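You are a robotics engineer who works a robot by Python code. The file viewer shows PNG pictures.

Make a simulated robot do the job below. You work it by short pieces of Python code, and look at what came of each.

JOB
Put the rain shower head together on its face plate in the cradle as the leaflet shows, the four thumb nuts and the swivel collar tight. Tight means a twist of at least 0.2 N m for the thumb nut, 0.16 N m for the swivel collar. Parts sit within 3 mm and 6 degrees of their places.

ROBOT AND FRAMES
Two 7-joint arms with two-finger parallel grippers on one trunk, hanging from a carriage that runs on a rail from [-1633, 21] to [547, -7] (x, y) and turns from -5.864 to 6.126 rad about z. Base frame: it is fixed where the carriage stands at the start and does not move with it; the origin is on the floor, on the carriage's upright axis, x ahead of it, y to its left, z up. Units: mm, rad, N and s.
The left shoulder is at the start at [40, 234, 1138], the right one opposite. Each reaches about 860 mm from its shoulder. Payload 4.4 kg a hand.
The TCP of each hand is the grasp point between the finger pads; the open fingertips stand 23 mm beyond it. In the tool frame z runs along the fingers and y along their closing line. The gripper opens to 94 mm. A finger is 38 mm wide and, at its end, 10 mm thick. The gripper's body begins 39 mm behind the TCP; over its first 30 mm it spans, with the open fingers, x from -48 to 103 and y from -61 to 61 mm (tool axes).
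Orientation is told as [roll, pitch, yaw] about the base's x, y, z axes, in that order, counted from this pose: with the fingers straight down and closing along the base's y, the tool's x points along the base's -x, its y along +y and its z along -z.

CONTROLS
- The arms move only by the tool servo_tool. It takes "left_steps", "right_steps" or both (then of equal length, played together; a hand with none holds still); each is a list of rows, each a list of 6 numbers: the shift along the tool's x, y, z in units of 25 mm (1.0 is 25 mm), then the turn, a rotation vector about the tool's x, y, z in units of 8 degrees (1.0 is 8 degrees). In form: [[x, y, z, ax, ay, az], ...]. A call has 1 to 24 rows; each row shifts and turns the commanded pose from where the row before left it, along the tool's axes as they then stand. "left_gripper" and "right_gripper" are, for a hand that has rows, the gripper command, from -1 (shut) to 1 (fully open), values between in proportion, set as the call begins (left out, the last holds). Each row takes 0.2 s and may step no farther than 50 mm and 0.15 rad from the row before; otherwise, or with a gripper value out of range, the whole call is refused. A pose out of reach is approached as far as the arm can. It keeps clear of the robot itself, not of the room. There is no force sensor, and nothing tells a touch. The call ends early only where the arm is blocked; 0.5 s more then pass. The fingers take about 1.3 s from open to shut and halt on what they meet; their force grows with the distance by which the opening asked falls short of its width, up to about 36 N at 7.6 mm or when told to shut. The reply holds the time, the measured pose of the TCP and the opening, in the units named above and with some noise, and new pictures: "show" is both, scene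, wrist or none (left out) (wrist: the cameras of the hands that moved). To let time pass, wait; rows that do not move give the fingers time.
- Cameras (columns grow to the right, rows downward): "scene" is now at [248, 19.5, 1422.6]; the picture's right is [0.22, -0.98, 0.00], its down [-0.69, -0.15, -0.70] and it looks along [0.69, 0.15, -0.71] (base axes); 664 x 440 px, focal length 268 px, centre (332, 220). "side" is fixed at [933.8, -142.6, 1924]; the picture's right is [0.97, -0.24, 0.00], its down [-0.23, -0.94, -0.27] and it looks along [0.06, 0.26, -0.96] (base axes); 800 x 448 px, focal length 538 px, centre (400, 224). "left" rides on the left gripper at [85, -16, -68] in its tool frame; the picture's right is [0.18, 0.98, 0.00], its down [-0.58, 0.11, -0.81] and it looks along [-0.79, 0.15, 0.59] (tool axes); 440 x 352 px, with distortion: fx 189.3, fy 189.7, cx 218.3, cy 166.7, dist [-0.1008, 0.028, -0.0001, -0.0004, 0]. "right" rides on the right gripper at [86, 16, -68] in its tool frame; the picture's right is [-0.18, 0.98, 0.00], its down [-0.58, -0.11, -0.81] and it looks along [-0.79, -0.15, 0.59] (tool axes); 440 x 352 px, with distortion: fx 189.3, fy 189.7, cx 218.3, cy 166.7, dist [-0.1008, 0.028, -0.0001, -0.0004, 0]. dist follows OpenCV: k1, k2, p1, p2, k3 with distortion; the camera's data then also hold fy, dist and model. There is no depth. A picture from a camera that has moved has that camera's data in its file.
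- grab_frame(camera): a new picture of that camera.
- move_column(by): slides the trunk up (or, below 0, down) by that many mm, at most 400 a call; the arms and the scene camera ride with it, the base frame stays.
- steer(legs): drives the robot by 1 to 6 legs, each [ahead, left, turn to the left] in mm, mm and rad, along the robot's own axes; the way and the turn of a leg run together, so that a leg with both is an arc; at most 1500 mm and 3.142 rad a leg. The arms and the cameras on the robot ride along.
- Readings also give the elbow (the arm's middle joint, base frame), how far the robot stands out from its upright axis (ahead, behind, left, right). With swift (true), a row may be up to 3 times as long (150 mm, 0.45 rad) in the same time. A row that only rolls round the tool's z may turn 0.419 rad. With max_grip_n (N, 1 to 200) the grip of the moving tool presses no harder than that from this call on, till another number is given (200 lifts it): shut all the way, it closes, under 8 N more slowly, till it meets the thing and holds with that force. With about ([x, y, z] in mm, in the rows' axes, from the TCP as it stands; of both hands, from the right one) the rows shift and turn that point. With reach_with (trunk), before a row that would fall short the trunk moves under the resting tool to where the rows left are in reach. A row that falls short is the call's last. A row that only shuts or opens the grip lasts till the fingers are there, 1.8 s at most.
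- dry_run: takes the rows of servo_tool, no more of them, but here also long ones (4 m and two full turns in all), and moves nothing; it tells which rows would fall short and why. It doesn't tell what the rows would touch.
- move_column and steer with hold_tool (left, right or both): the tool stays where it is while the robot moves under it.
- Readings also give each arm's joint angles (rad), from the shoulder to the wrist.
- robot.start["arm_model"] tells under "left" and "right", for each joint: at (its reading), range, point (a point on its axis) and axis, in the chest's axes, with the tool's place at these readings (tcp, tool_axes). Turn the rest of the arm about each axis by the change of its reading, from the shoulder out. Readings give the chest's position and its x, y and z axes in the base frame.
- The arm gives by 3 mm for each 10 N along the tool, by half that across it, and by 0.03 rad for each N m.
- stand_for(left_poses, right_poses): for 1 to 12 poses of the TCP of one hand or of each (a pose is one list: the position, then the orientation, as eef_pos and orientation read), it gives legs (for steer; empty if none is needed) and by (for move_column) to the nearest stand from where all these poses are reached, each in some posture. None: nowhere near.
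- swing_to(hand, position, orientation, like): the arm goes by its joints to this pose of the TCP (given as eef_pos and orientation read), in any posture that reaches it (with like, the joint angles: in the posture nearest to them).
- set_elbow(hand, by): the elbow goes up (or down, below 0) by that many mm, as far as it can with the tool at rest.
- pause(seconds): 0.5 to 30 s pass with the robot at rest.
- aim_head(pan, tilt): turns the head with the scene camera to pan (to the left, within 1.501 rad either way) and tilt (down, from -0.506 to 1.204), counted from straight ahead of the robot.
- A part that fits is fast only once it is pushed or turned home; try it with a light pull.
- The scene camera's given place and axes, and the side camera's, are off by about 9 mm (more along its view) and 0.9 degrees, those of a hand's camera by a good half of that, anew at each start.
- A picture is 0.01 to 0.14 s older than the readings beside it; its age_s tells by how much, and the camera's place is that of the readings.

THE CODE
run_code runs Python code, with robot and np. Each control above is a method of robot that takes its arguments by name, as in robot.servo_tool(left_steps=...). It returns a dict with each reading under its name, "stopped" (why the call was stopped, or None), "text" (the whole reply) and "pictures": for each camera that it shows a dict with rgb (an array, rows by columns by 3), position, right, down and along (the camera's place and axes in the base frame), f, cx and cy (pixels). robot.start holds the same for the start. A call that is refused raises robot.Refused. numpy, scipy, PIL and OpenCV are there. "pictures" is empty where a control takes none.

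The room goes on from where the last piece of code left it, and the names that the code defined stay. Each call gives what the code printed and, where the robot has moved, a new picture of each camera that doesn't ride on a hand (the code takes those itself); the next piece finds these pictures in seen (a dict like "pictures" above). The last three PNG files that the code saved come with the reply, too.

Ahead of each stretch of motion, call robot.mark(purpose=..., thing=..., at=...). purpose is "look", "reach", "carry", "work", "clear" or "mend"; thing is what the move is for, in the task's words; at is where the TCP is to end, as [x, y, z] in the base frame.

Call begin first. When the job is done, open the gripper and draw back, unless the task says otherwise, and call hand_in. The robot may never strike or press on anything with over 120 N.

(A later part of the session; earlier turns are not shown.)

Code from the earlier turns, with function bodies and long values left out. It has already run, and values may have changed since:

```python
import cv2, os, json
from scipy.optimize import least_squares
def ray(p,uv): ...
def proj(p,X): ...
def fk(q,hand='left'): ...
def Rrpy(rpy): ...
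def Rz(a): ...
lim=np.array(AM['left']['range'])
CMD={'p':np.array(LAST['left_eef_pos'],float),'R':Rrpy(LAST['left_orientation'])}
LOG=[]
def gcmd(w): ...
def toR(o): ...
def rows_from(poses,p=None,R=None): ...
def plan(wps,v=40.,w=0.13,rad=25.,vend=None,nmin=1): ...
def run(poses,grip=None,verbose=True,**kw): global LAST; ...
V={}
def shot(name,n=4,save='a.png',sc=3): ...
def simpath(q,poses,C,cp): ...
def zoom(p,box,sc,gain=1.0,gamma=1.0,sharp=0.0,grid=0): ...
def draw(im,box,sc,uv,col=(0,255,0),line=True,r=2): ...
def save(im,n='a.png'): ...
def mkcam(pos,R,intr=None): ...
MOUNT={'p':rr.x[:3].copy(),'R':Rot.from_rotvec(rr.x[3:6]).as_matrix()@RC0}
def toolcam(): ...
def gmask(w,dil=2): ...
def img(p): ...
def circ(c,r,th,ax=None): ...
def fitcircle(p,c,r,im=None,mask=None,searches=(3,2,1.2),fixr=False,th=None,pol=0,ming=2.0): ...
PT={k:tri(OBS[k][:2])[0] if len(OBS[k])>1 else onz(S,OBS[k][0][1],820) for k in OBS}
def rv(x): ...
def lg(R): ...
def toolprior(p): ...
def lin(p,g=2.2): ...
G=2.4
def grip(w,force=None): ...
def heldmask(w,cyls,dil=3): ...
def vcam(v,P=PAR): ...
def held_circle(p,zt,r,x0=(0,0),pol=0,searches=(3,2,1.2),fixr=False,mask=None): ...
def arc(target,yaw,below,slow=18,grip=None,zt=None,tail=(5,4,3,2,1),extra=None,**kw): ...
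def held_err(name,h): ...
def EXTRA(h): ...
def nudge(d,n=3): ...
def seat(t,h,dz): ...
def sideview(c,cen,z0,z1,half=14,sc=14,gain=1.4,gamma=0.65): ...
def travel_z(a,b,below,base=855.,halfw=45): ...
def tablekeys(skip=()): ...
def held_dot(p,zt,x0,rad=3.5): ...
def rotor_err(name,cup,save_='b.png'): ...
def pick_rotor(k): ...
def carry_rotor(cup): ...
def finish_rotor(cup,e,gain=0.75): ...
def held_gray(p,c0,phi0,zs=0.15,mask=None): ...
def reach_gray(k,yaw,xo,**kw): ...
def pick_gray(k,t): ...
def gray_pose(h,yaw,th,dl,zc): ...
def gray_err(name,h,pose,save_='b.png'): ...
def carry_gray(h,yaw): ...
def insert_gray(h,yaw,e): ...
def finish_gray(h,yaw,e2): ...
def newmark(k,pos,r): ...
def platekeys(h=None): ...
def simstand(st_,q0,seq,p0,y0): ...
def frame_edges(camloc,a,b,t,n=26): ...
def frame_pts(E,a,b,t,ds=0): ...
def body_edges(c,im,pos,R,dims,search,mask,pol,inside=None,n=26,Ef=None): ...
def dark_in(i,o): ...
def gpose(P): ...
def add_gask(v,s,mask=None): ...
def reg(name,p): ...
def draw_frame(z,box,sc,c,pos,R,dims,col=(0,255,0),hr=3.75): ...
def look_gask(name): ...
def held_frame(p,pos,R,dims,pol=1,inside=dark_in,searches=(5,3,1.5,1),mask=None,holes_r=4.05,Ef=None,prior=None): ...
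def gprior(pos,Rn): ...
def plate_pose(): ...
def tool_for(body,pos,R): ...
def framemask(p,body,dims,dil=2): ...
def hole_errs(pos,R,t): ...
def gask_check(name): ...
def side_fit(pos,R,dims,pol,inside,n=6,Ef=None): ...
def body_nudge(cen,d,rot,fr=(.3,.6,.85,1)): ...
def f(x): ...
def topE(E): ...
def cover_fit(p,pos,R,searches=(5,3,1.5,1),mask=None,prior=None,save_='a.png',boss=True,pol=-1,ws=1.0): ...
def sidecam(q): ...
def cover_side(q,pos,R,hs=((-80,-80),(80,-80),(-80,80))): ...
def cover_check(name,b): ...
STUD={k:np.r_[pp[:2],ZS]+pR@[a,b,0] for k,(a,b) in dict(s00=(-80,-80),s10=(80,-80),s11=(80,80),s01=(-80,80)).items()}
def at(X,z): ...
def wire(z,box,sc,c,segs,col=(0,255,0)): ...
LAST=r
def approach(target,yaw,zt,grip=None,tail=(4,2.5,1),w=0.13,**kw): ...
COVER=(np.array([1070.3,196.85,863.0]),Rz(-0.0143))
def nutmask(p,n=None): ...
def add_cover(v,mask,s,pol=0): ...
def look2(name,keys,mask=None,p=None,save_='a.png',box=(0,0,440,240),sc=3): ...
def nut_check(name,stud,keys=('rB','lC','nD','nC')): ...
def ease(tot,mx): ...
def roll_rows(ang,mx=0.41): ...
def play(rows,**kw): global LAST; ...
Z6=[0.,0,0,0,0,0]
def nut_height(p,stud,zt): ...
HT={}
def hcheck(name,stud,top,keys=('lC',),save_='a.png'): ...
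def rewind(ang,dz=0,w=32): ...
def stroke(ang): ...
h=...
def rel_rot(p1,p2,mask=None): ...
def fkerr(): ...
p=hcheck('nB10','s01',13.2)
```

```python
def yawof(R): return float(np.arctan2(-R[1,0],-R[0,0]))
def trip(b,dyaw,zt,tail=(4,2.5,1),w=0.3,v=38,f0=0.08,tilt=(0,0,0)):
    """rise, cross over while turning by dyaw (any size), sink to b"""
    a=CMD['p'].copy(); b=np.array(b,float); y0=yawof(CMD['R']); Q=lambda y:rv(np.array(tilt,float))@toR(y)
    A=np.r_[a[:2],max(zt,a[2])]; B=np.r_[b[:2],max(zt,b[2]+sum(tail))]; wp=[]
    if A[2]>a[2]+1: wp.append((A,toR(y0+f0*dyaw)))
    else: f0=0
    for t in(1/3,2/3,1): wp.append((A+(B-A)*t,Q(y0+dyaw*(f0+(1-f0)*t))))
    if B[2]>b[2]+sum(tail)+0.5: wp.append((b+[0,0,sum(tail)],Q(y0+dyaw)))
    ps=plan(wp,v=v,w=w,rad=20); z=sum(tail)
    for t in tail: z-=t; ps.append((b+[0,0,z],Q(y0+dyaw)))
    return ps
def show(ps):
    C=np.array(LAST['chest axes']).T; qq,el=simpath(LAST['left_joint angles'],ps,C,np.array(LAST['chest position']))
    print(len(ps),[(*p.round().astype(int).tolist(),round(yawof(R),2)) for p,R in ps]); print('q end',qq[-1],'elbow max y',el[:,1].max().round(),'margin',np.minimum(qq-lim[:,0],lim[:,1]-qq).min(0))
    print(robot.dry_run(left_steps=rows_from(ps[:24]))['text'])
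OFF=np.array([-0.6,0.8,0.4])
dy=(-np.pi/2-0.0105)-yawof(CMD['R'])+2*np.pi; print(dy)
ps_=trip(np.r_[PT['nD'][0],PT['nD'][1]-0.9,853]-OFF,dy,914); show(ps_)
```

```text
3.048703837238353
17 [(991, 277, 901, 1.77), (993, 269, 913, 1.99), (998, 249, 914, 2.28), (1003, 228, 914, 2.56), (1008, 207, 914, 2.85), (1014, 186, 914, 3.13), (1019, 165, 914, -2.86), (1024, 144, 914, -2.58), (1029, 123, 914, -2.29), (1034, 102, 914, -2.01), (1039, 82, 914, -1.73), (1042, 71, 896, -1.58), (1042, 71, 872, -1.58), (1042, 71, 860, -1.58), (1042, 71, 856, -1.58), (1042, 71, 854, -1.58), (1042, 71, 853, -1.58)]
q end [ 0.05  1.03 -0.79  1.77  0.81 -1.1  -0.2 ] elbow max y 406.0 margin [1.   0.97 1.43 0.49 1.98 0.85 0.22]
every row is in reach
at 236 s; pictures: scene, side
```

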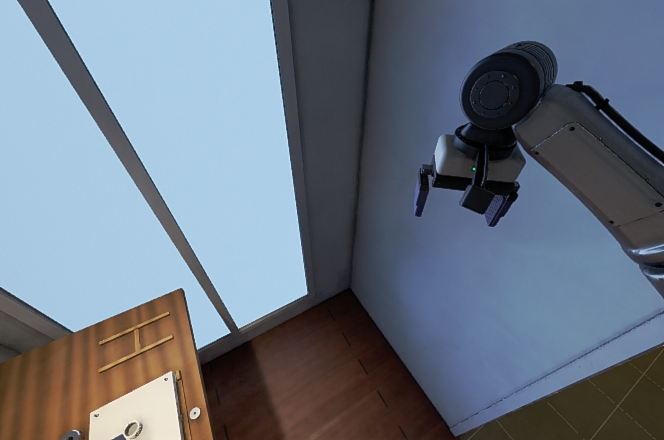

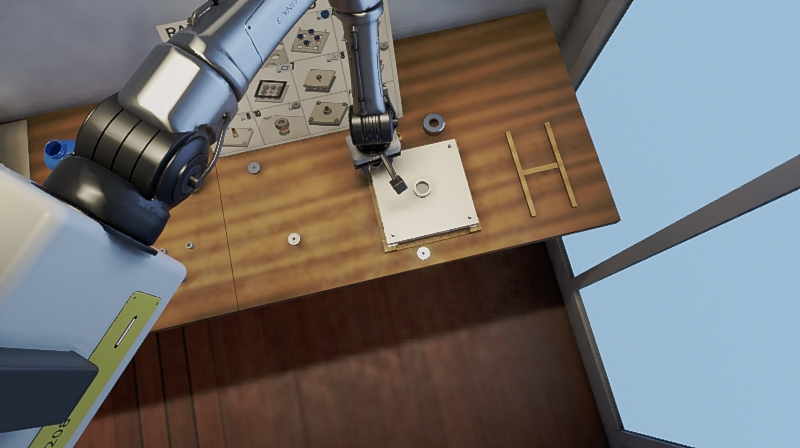

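```python
robot.mark(purpose='reach',thing='thumb nut',at=[float(PT['nD'][0]),float(PT['nD'][1]),846.3])
run(ps_,grip=37,swift=True)
p=shot('nD0',save=None); m=gmask(p['w'])
p=look2('nD0',[],m,p); t=p['tR'].T@(PT['nD']-p['tp']); print('nut in tool by model',t)
```

```text
t 239.5 cmd [1042.14   71.09  852.6 ] err [-0.04  1.21 -0.2 ] rpy [-0.009, 0.001, -1.581] rerr [1. 9. 0.] w 37.5 
   q [0.056, 1.031, -0.789, 1.77, 0.817, -1.1, -0.202] elb [966.9, 341.6, 1183.4] chest [543.4, -7.0, 1392.3]
nD0 tool [1041.36   72.2   852.04] vs read [ 0.14  0.29 -0.41] [-0.   0.2  0.2] sd [0.44 0.47 0.51] true-cmd [-0.78  1.11 -0.56] [0.3 9.5 0.3]
     prior:0.3 cover:0.1
nut in tool by model [ 0.59  0.36 19.78]
at 240 s; pictures: scene, side, a.png
```

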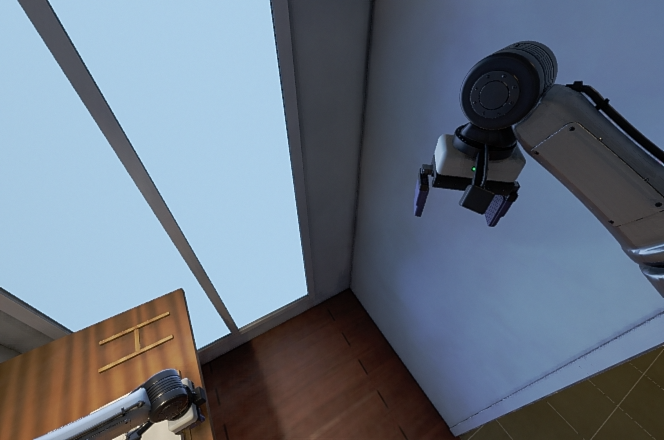

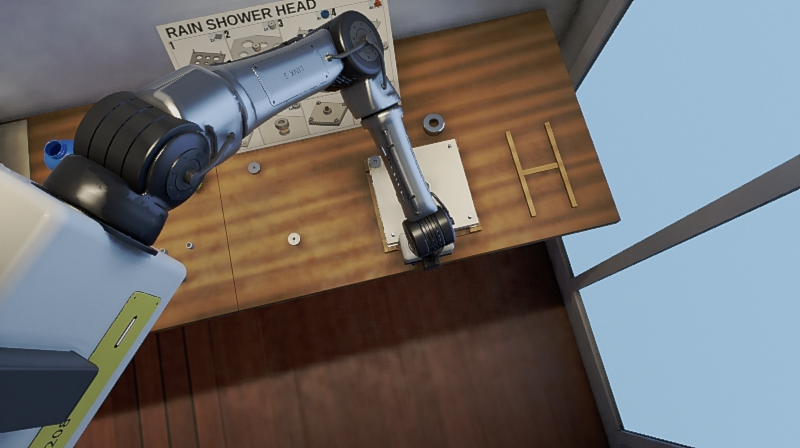

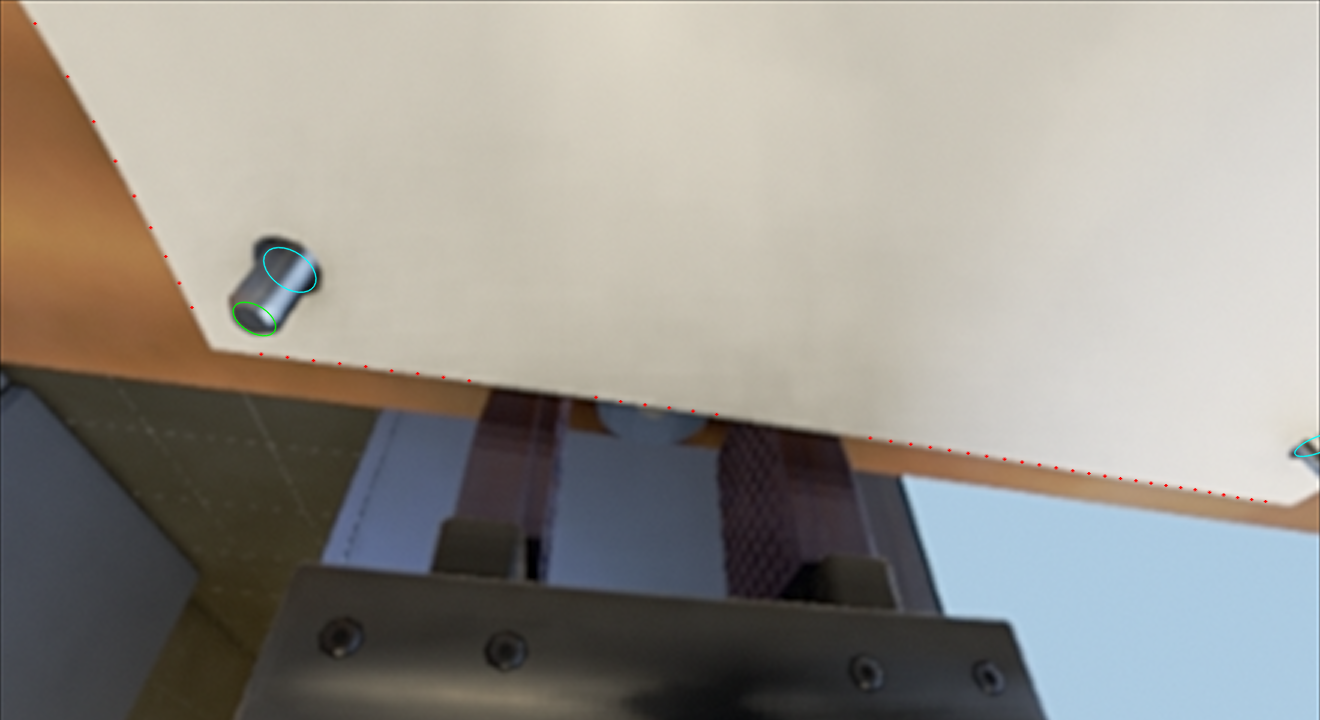

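```python
body_nudge(CMD['p']+[0,0,-20],[0.3,0.0,-5.6],[0,-0.006,0],fr=(.55,.88,1))
grip(0)
NT=13.0
p=shot('nD1',save=None); p=look2('nD1',[],gmask(p['w']),p,save_=None); t=p['tR'].T@(PT['nD']-p['tp']); print('nut in tool by model',t)
NUT=np.array([t[0],-0.15,t[2]])
tgt=STUD['s10']+[0,0,NUT[2]+NT+9]-OFF
ps_=trip(tgt,2.95,912,tail=(1.5,0.7),f0=0.0); 
# no turning until the fingers are above the cover
show(ps_)
```

```text
t 240.4 cmd [1042.32   71.09  847.  ] err [-2.42  0.71  1.7 ] rpy [0.005, 0.004, -1.579] rerr [4. 1. 2.] w 37.5 
   q [0.054, 1.021, -0.794, 1.759, 0.794, -1.096, -0.195] elb [968.3, 340.9, 1181.1] chest [543.4, -7.0, 1392.3]
t 241.2 cmd [1042.32   71.09  847.  ] err [-2.42  0.71  1.6 ] rpy [0.005, 0.004, -1.579] rerr [4. 1. 2.] w 23.3 
   q [0.054, 1.021, -0.794, 1.759, 0.794, -1.094, -0.195] elb [968.3, 340.9, 1181.1] chest [543.4, -7.0, 1392.3]
nD1 tool [1040.08   72.41  847.28] vs read [ 0.01  0.77 -0.81] [-0.1  0.2  0.2] sd [0.8  0.69 0.67] true-cmd [-2.24  1.32  0.28] [2.9 2.2 1.6]
     prior:0.6 cover:0.2
nut in tool by model [ 0.34  1.4  15.02]
16 [(1042, 71, 861, -1.58), (1042, 71, 890, -1.58), (1047, 73, 911, -1.47), (1057, 77, 912, -1.19), (1067, 81, 912, -0.9), (1077, 85, 912, -0.62), (1088, 90, 912, -0.33), (1098, 94, 912, -0.05), (1108, 98, 912, 0.23), (1119, 102, 912, 0.52), (1129, 106, 912, 0.8), (1139, 111, 912, 1.08), (1146, 113, 912, 1.27), (1150, 115, 912, 1.37), (1150, 115, 910, 1.37), (1150, 115, 909, 1.37)]
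q end [-0.11  0.87 -0.12  1.63  0.85 -1.41  2.24] elbow max y 364.0 margin [1.03 1.27 1.78 0.59 1.94 0.6  0.76]
every row is in reach
at 241 s; pictures: scene, side
```

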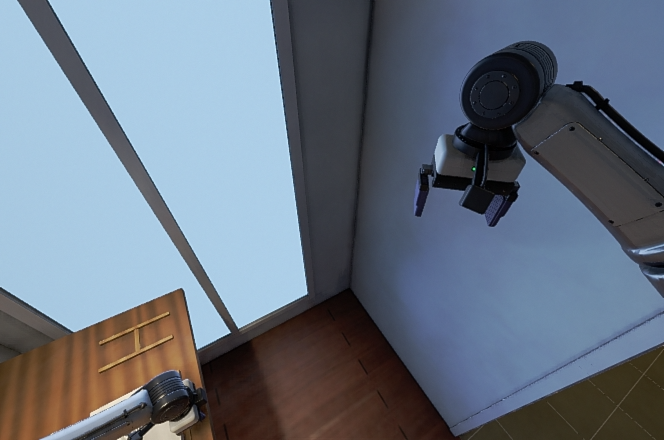

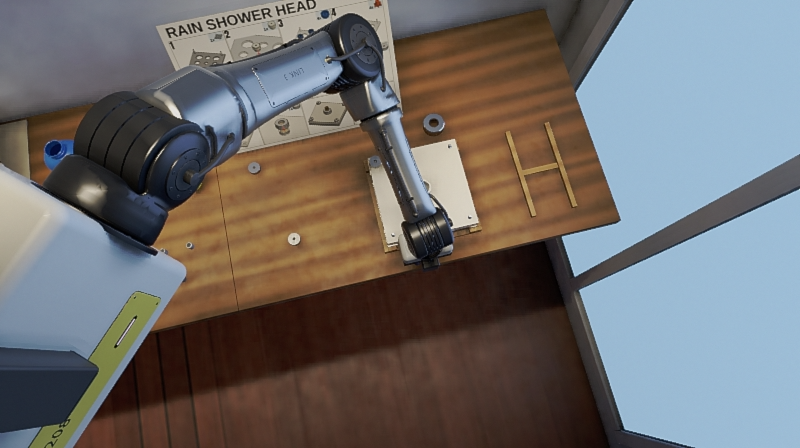

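```python
def sim_strokes(ps,ang=5.7):
    C=np.array(LAST['chest axes']).T; cp=np.array(LAST['chest position']); qq,el=simpath(LAST['left_joint angles'],ps,C,cp); print('arrive',qq[-1],el[-1].round())
    p,R=ps[-1]; p=np.r_[p[:2],890]; q2,e2=simpath(qq[-1],[(p,R)]+[(p,Rz(-a)@R) for a in np.linspace(0,ang,20)],C,cp)
    for i in(0,5,10,15,20): print('  ',q2[i],e2[i].round())
ps_=trip(tgt,3.55,912,tail=(1.5,0.7),f0=0.0); sim_strokes(ps_)
rows=rows_from(ps_); print(robot.dry_run(left_steps=rows+[[0,0,0,0,0,41.]])['text'])
```

```text
arrive [-0.12  0.74  0.02  1.63  0.74 -1.51  2.74] [ 903.  325. 1115.]
   [-0.11  0.72 -0.    1.58  0.72 -1.46  2.72] [ 901.  319. 1110.]
   [-0.07  0.92 -0.26  1.58  0.9  -1.3   1.68] [ 942.  344. 1159.]
   [ 0.05  1.07 -0.54  1.58  1.02 -1.15  0.3 ] [ 977.  349. 1201.]
   [ 0.18  1.15 -0.77  1.58  1.09 -1.05 -1.14] [ 997.  346. 1226.]
   [ 0.3   1.19 -0.95  1.58  1.13 -0.99 -2.61] [1010.  341. 1242.]
every row is in reach
at 241 s; pictures: scene, side
```

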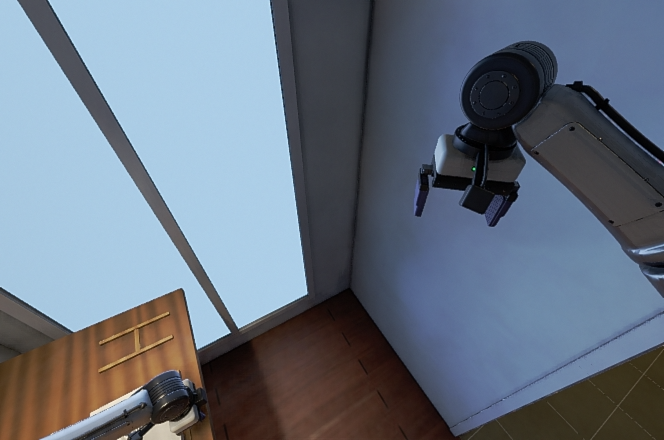

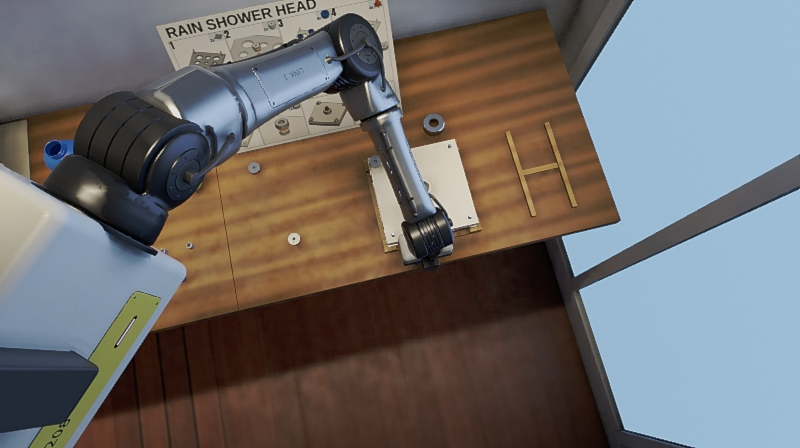

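```python
robot.mark(purpose='carry',thing='thumb nut',at=[float(STUD['s10'][0]),float(STUD['s10'][1]),894.0])
run(ps_,swift=True)
def nut_hover(name,stud,zt,keys):
    p=shot(name,save=None); c=held_circle(p,zt,3.3,pol=1,searches=(3,1.5,1)); held_circle(p,zt,12.3,x0=c[:2])
    p=look2(name,list(keys),nutmask(p,c),p); e=STUD[stud]-(p['tp']+p['tR']@(c+[0,0,NT])); print('   stud tip minus nut bottom',e)
    box=(185,75,255,165); z=zoom(p,box,12,1.05,0.85,sharp=0.7); z2=z.copy(); th=np.linspace(0,6.283,30)
    draw(z2,box,12,proj(p['cam'],circ(STUD[stud],2.2,th))); draw(z2,box,12,proj(p['cam'],circ(np.r_[STUD[stud][:2],863],3,th)),(0,255,255))
    for zz in(zt,zt+NT): draw(z2,box,12,proj(dict(p,**toolcam()),circ([c[0],c[1],zz],12.3,th)),(255,255,0))
    save(np.hstack([z,z2]),'b.png'); return c,e
NUT,e=nut_hover('nD2','s10',15.0,['rB','lC'])
```

```text
t 245.3 cmd [1149.54  114.7   909.32] err [-0.94  2.6  -1.72] rpy [0.006, -0.003, 1.966] rerr [ 0.  7. -3.] w 23.3 
   q [-0.124, 0.764, -0.002, 1.63, 0.763, -1.494, 2.758] elb [904.7, 333.8, 1119.4] chest [543.4, -6.9, 1392.0]
  held [ 0.28 -0.08 15.  ] r 3.37 frac 1.00 rms 0.07
  held [ 0.22  0.02 15.  ] r 12.55 frac 0.50 rms 0.04
nD2 tool [1149.15  115.41  908.06] vs read [ 0.91 -1.21 -0.03] [-0.   0.2 -0.1] sd [0.3  0.31 0.41] true-cmd [-0.39  0.71 -1.27] [ 2.1  6.8 -3. ]
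     prior:0.8 cover:0.2
   stud tip minus nut bottom [-0.21  0.25 -7.35]
at 245 s; pictures: scene, side, a.png, b.png
```

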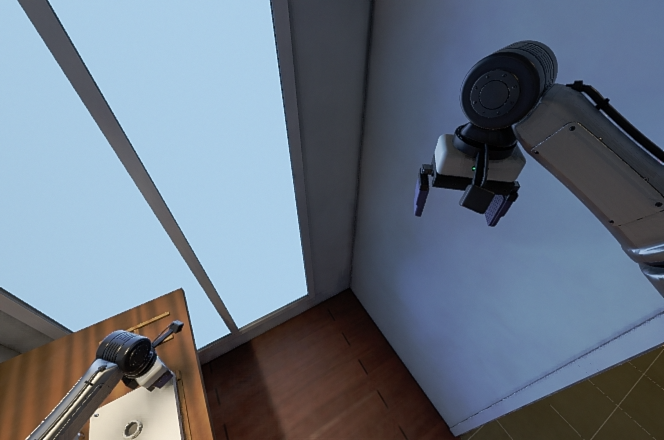

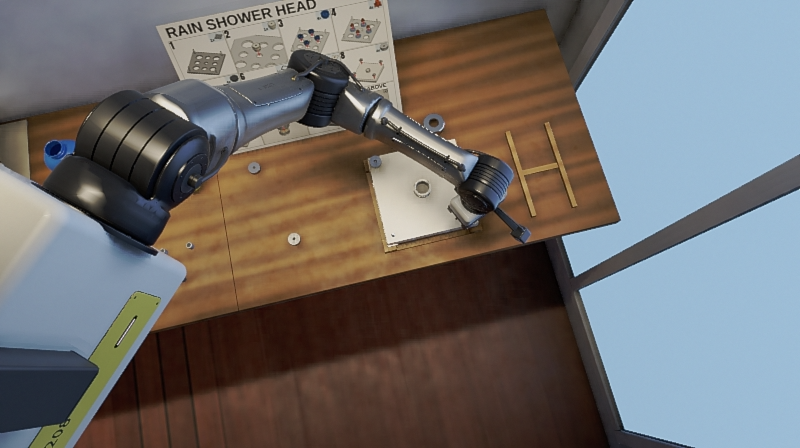

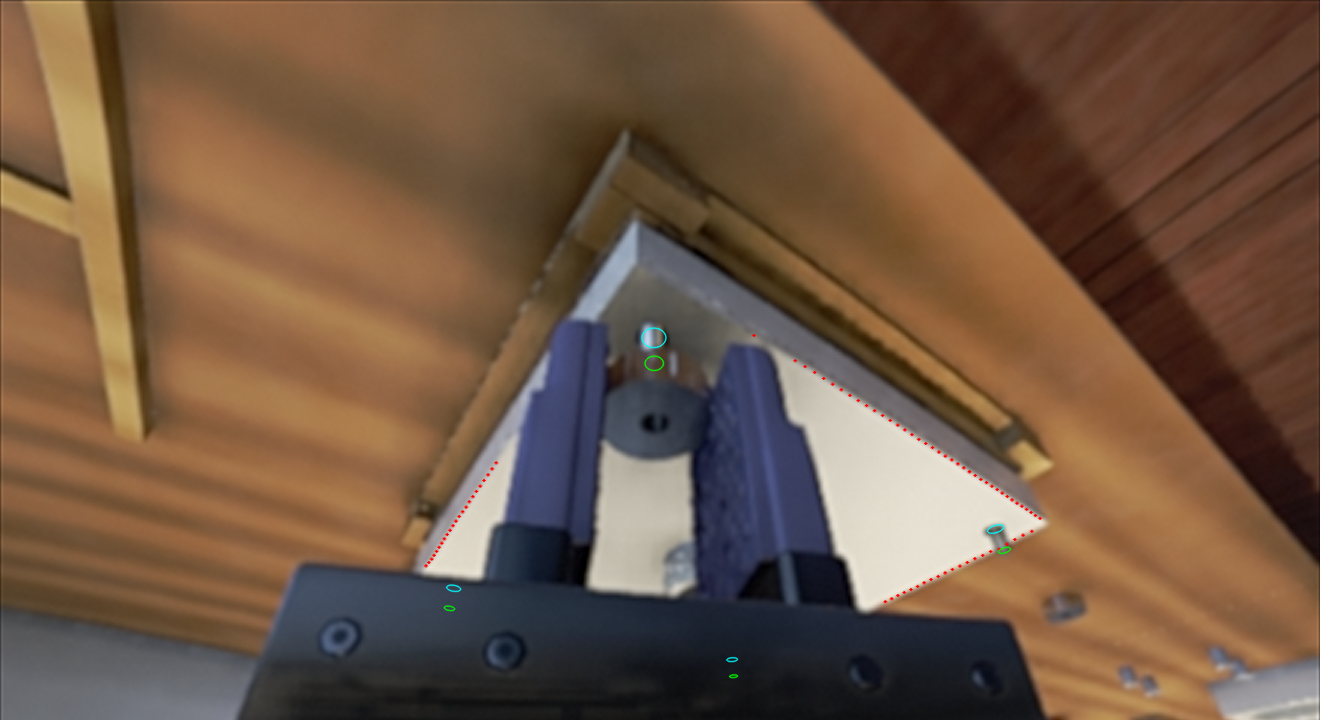

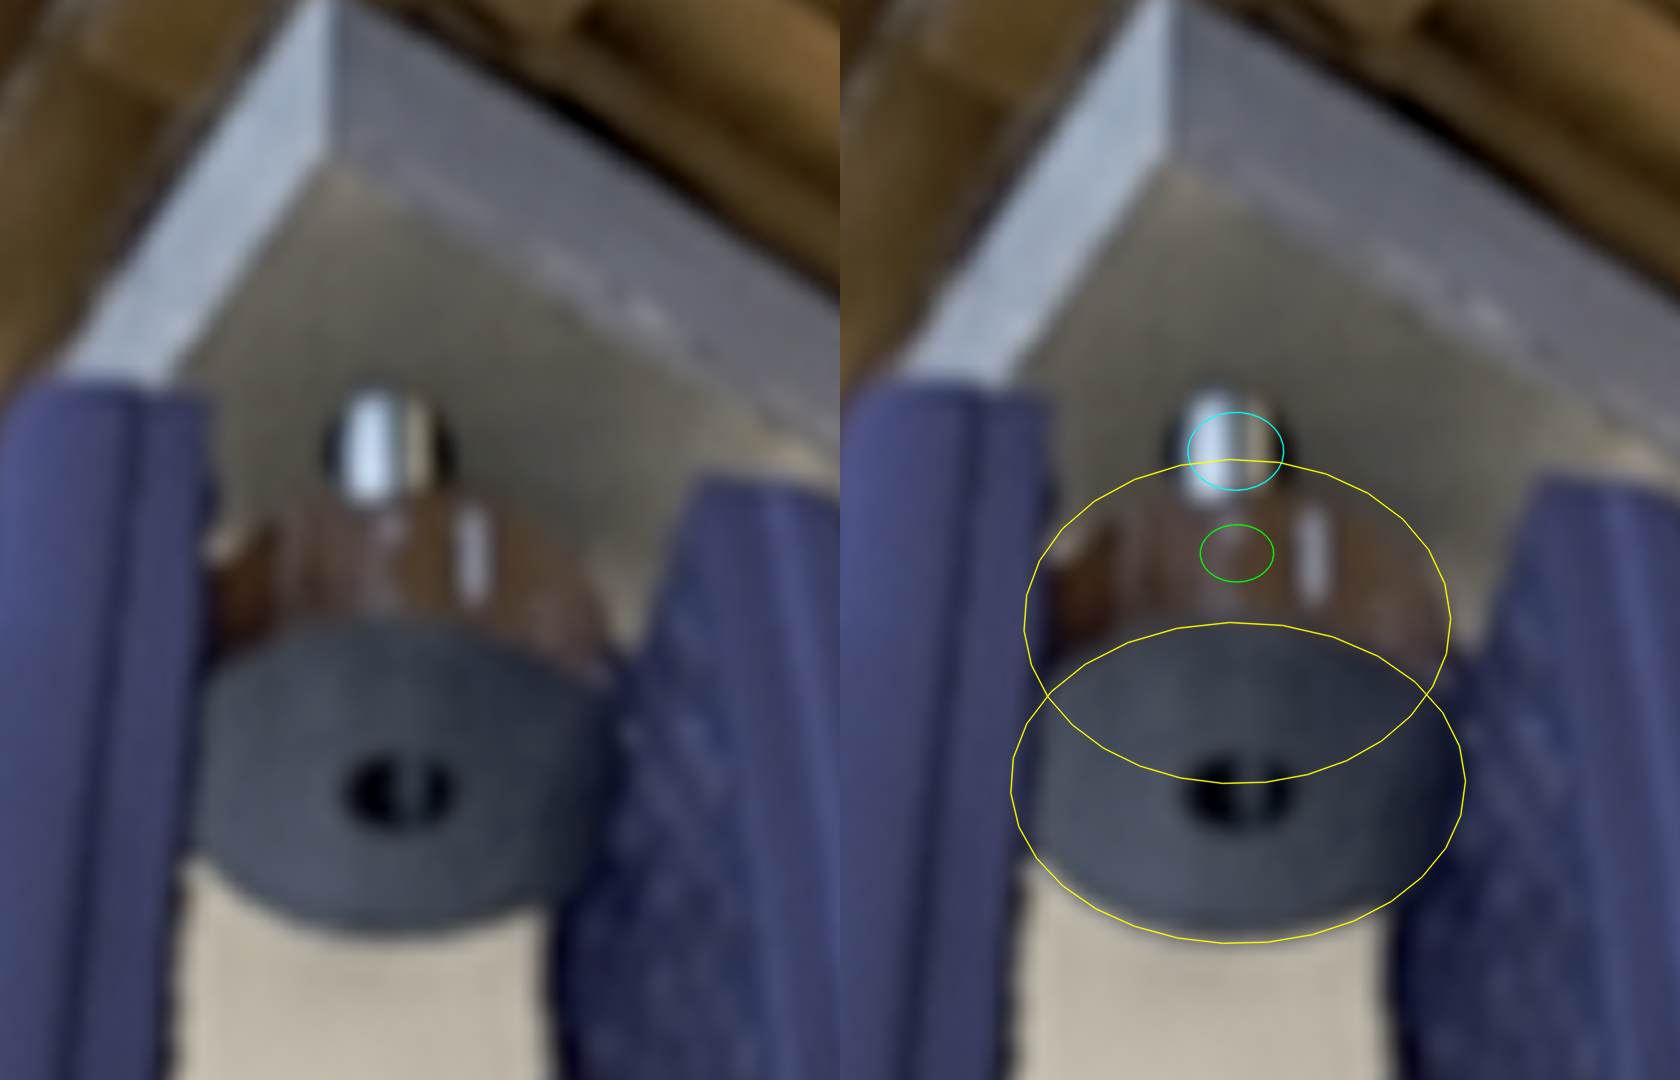

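```python
tiles=[]
for v,k in(('nD2','nC'),('nB8','nA'),('nB10','nA'),('nB5','nC')):
    c=vcam(v); u=proj(c,PT[k]-[0,0,6])[0].round().astype(int); box=(u[0]-18,u[1]-16,u[0]+18,u[1]+16); z=zoom(V[v],box,11,1.2,0.75,sharp=0.8); z2=z.copy()
    for zz,col in((832.26,(255,0,0)),(822.26,(0,255,0)),(819.2,(0,255,255))): draw(z2,box,11,proj(c,circ(np.r_[PT[k][:2],zz],12.4 if zz>820 else 7,np.linspace(0,6.283,30))),col)
    tiles.append(np.vstack([z,z2]))
save(np.hstack(tiles),'c.png')
body_nudge(CMD['p']+[0,0,-28],[0.05,0.25,-14.6],[-0.001,-0.003,0],fr=(.3,.6,.82,.95,1))
p=hcheck('nD3','s10',17.3,keys=())
```

```text
t 246.5 cmd [1149.5   114.98  894.72] err [-1.3   1.32 -0.72] rpy [0.004, -0.003, 1.966] rerr [ 2.  8. -3.] w 23.3 
   q [-0.117, 0.761, -0.026, 1.593, 0.757, -1.459, 2.749] elb [909.0, 327.6, 1116.7] chest [543.3, -7.0, 1391.9]
nD3 tool [1148.85  116.09  894.67] vs read [0.27 0.42 0.28] [ 0.   0.6 -1.2] sd [0.31 0.31 0.41] true-cmd [-0.65  1.12 -0.06] [ 3.   8.9 -2.9]
     prior:0.5 cover:0.2
   nut top above cover 16.98  side -0.23  (tool x 0.60 y -0.15 z 14.68) r 3.34
at 247 s; pictures: scene, side, c.png, a.png
```

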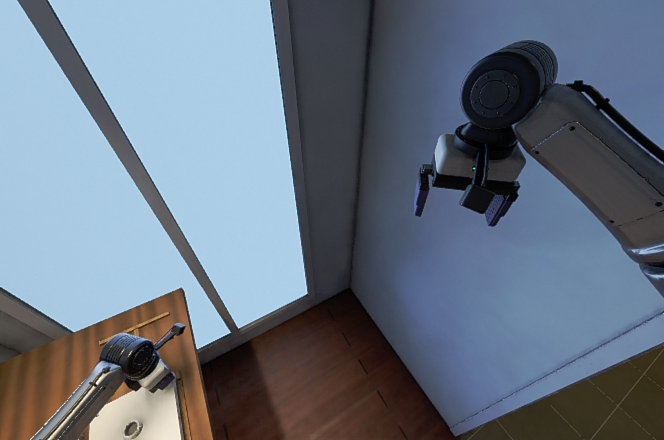

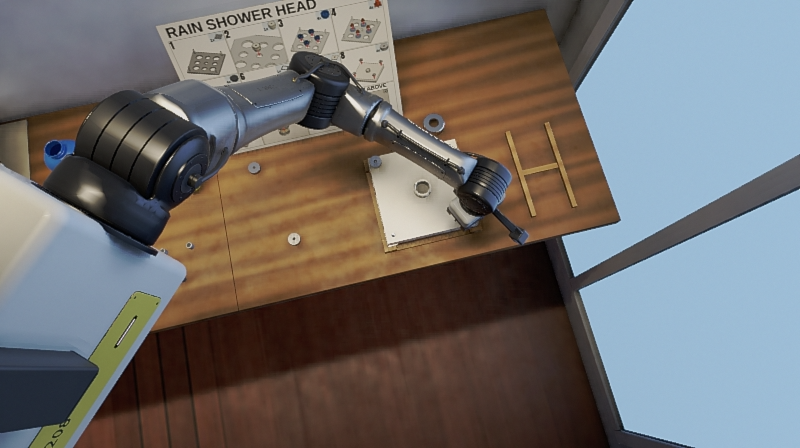

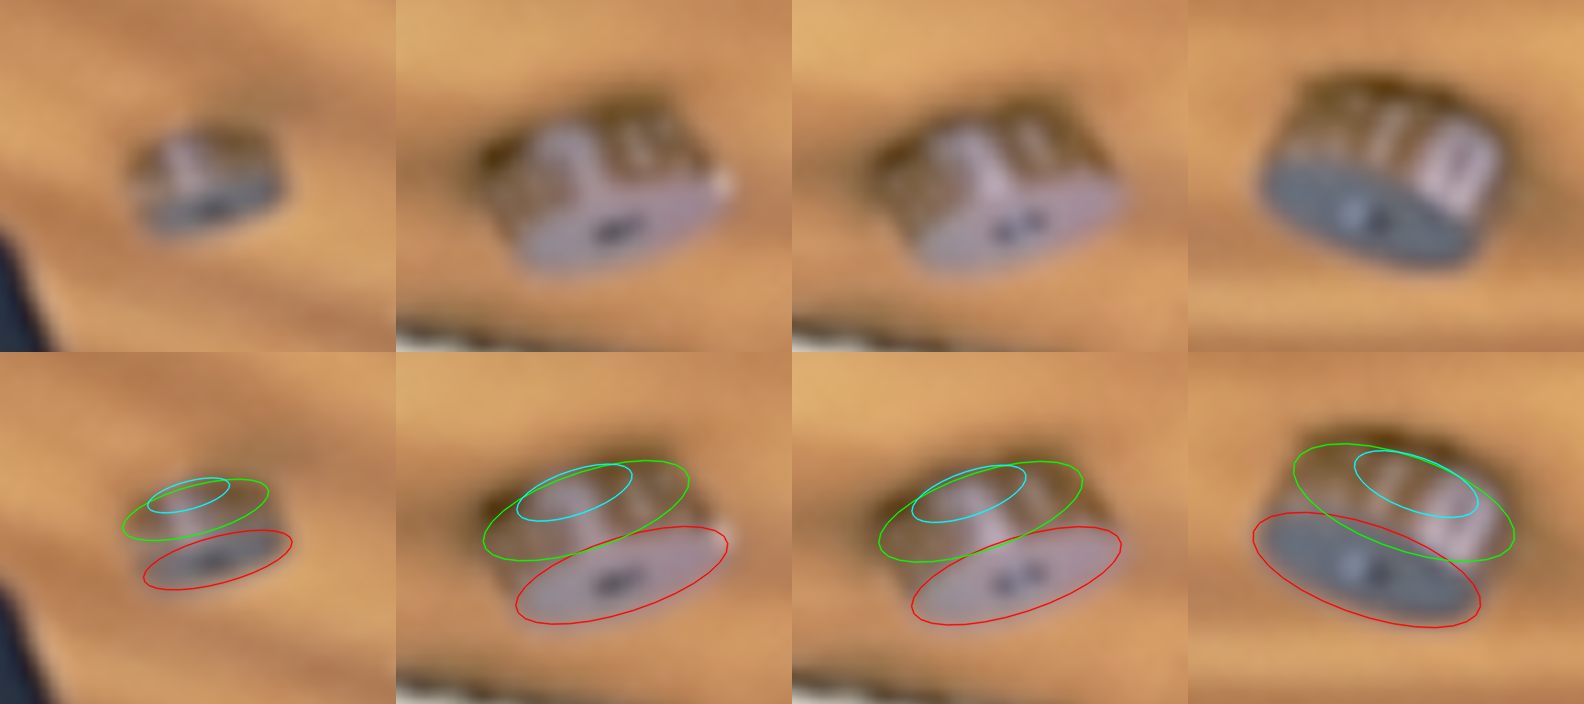

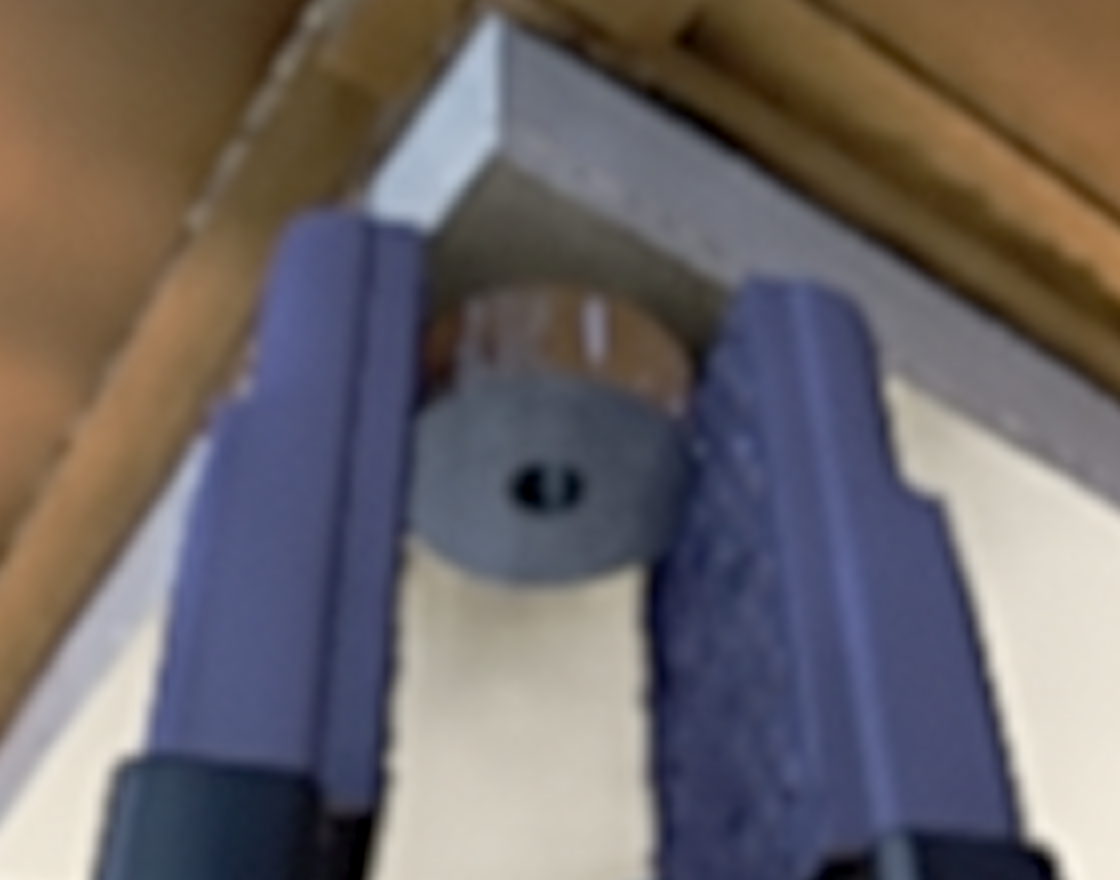

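```python
def lag(): return 1000*lg(Rrpy(LAST['left_orientation'])@CMD['R'].T)[2]
robot.mark(purpose='work',thing='thumb nut',at=[float(STUD['s10'][0]),float(STUD['s10'][1]),890.0])
play(roll_rows(5.9))
p=hcheck('nD4','s10',16.1,keys=(),save_='b.png')
rewind(5.9,dz=3.5); p=hcheck('nD5','s10',16.1,keys=())
```

```text
t 250.1 cmd [1149.5   114.98  894.72] err [-1.9   0.32 -1.02] rpy [0.001, -0.004, 2.353] rerr [3. 7. 1.] w 23.2 
   q [0.307, 1.204, -0.963, 1.593, 1.138, -0.991, -2.8] elb [1011.2, 342.7, 1247.5] chest [543.2, -6.9, 1391.8]
   turn left [[0.175, -6.283]]
nD4 tool [1148.82  116.03  893.79] vs read [1.16 0.3  0.2 ] [ 0.3 -0.  -0.3] sd [0.35 0.34 0.5 ] true-cmd [-0.69  1.06 -0.93] [4.  6.9 0.1]
     prior:0.6 cover:0.1
   nut top above cover 15.98  side -0.40  (tool x 0.46 y -0.11 z 14.81) r 3.34
t 254.3 cmd [1149.52  114.97  891.22] err [-0.62  2.03  0.58] rpy [0.002, -0.002, 1.969] rerr [2. 6. 0.] w 32.1 
   q [-0.113, 0.754, -0.03, 1.581, 0.75, -1.447, 2.747] elb [907.8, 325.7, 1120.7] chest [543.0, -6.2, 1392.4]
   turn left [[6.109, -2.094]]
nD5 tool [1148.89  116.06  890.83] vs read [ 0.03 -0.22 -0.88] [ 0.  -0.2 -0.2] sd [0.58 0.33 0.44] true-cmd [-0.63  1.09 -0.4 ] [ 2.9  5.2 -0.5]
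     prior:0.5 cover:0.2
   nut top above cover 16.12  side 0.21  (tool x 0.61 y 0.36 z 11.71) r 3.32
at 254 s; pictures: scene, side, b.png, a.png
```

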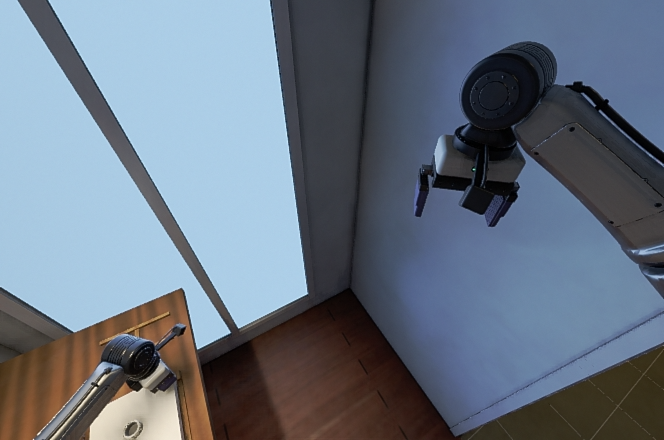

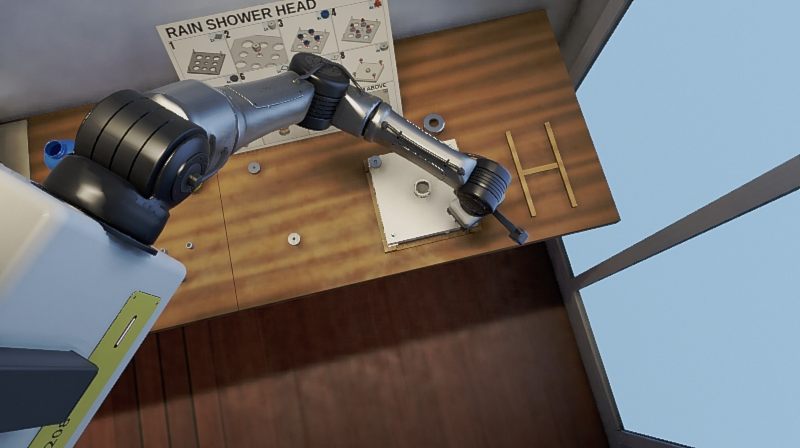

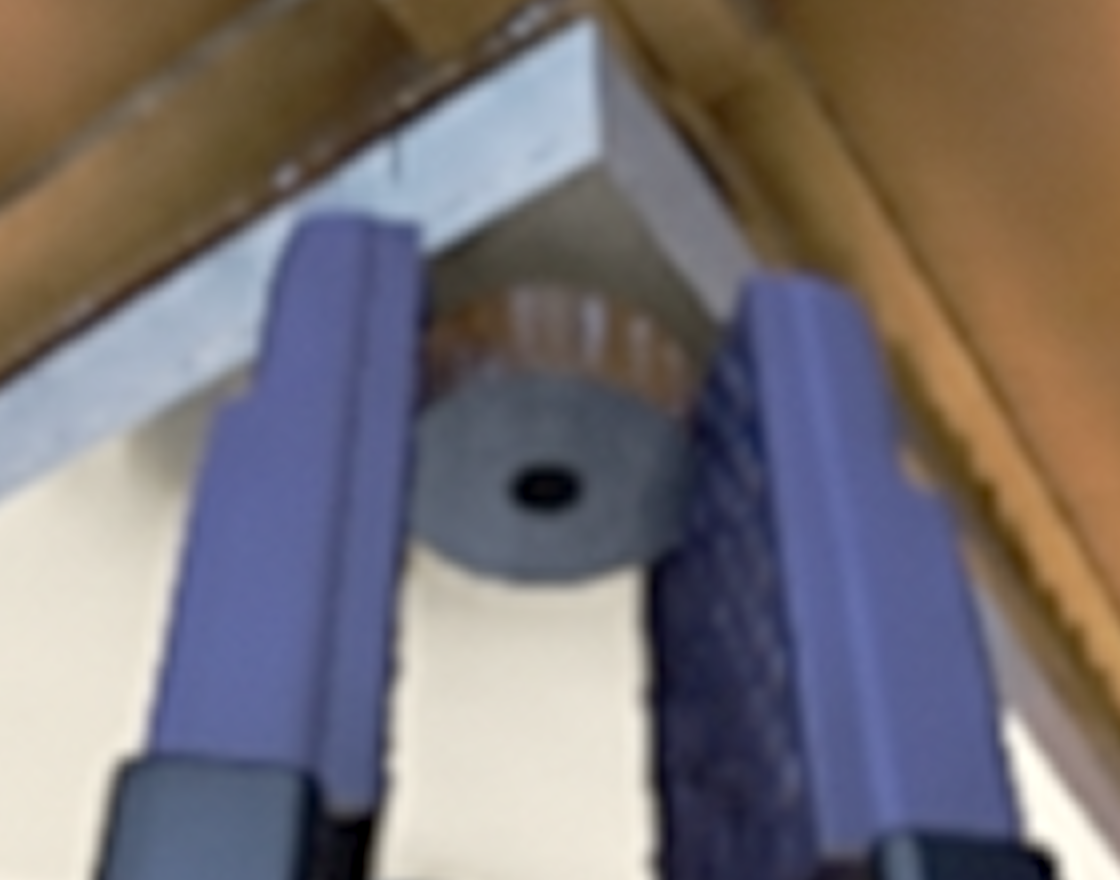

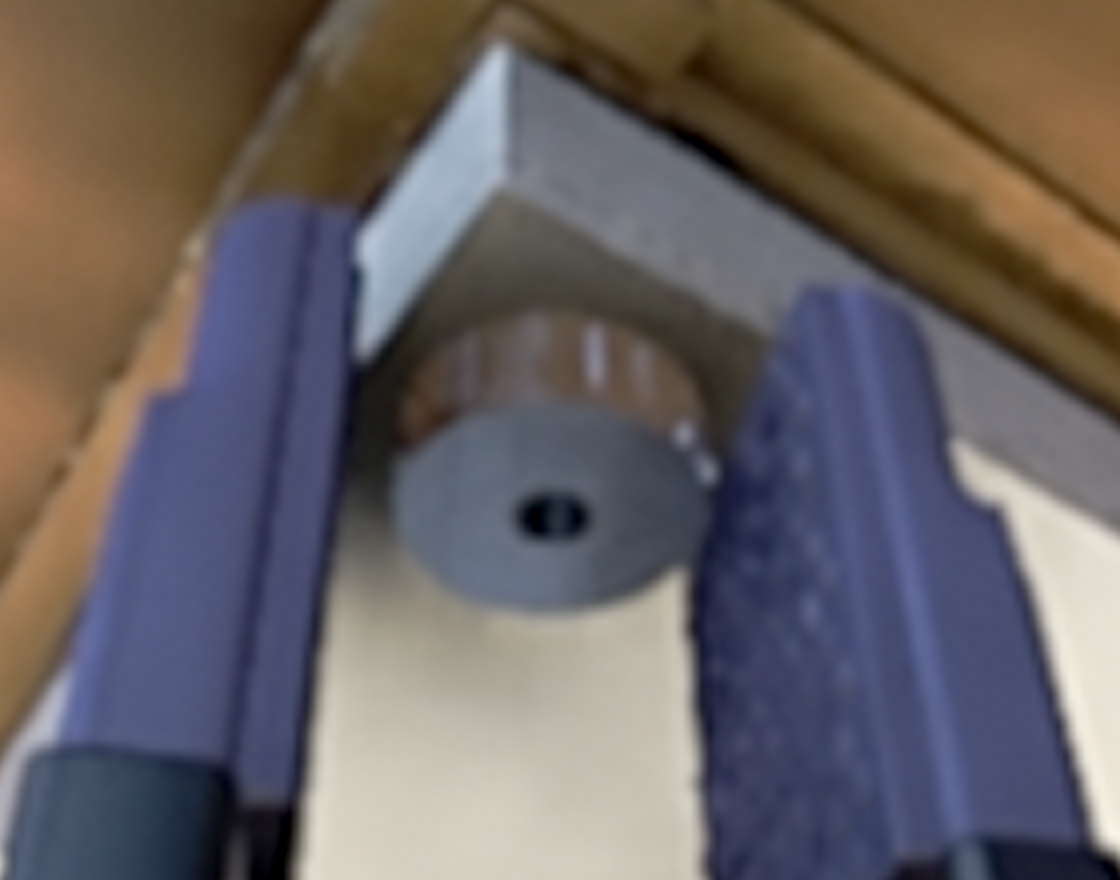

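```python
def rewind(ang,dz=0,w=32,dxy=(0,0)):
    rows=roll_rows(-ang)
    if dz or any(dxy):
        d=CMD['R'].T@np.r_[dxy,-dz]; rows=[[*(d/25.).tolist(),0,0,-1.0]]+roll_rows(-ang+np.radians(8))
    return play([Z6]+rows,left_gripper=gcmd(w))
stroke(5.95); p=hcheck('nD6','s10',15.1,keys=(),save_=None); h=HT['nD6']
for i in range(2):
    if i==0: rewind(5.95,dz=1.0,dxy=(0.0,-0.4))
    else: rewind(5.95)
    stroke(5.95)
    p=hcheck('nD7_%d'%i,'s10',h-0.9,keys=()); h2=HT['nD7_%d'%i]
    if h-h2<0.6 or lag()>7: print('seated?',h-h2,lag()); h=h2; break
    h=h2
```

```text
t 259.5 cmd [1149.52  114.97  891.22] err [-1.72  1.03 -1.62] rpy [0.004, 0.001, 2.296] rerr [-2.  5. -6.] w 23.7 
   q [0.311, 1.199, -0.976, 1.583, 1.133, -0.977, -2.854] elb [1010.9, 343.2, 1244.9] chest [542.7, -6.5, 1392.3]
   turn left [[0.175, -6.283]]
nD6 tool [1148.55  115.76  889.55] vs read [ 0.37 -0.65 -0.44] [ 0.1 -0.1  0.5] sd [0.43 0.37 0.71] true-cmd [-0.97  0.79 -1.67] [-0.6  4.7 -5.4]
     prior:0.5 cover:0.2
   nut top above cover 14.83  side -0.08  (tool x 0.44 y -0.23 z 11.72) r 3.33
t 264.6 cmd [1149.52  114.57  890.22] err [-1.32  1.53 -0.82] rpy [0.001, -0.001, 1.964] rerr [ 2.  4. -5.] w 31.9 
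   q [-0.113, 0.761, -0.042, 1.58, 0.757, -1.438, 2.749] elb [905.5, 325.6, 1117.1] chest [542.9, -6.3, 1392.5]
   turn left [[6.109, -2.094]]
t 269.5 cmd [1149.52  114.57  890.22] err [-1.62  1.13 -0.12] rpy [0.002, 0.001, 2.296] rerr [-1.  4. -6.] w 23.7 
   q [0.319, 1.201, -0.986, 1.583, 1.136, -0.976, -2.854] elb [1013.7, 341.3, 1244.7] chest [542.4, -6.7, 1391.0]
   turn left [[0.175, -6.283]]
nD7_0 tool [1149.11  115.25  889.26] vs read [ 1.38 -0.56 -0.72] [ 0.2 -0.1  0.7] sd [0.5 0.4 0.8] true-cmd [-0.41  0.68 -0.97] [ 0.3  4.4 -6.6]
     prior:0.9 cover:0.2
   nut top above cover 14.19  side -0.08  (tool x -0.31 y -0.13 z 12.07) r 3.42
t 273.8 cmd [1149.52  114.57  890.22] err [-1.92  0.33  1.48] rpy [-0.002, 0.001, 1.969] rerr [1. 1. 0.] w 31.7 
   q [-0.115, 0.782, -0.059, 1.587, 0.773, -1.424, 2.772] elb [909.0, 329.2, 1122.2] chest [542.7, -6.3, 1390.9]
   turn left [[6.109, -2.094]]
t 278.1 cmd [1149.52  114.57  890.22] err [-1.62  2.03 -0.52] rpy [0.0, -0.002, 2.297] rerr [ 2.  4. -5.] w 23.3 
   q [0.326, 1.197, -0.997, 1.578, 1.134, -0.972, -2.848] elb [1013.0, 341.8, 1246.0] chest [542.4, -6.9, 1392.9]
   turn left [[0.175, -6.283]]
nD7_1 tool [1148.8   115.32  889.05] vs read [ 0.88 -1.02 -0.87] [ 0.3 -0.1  0.9] sd [0.5  0.42 0.82] true-cmd [-0.71  0.74 -1.17] [ 2.9  3.9 -4. ]
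     prior:0.9 cover:0.2
   nut top above cover 13.07  side 0.04  (tool x -0.01 y -0.18 z 12.98) r 3.35
at 278 s; pictures: scene, side, a.png
```

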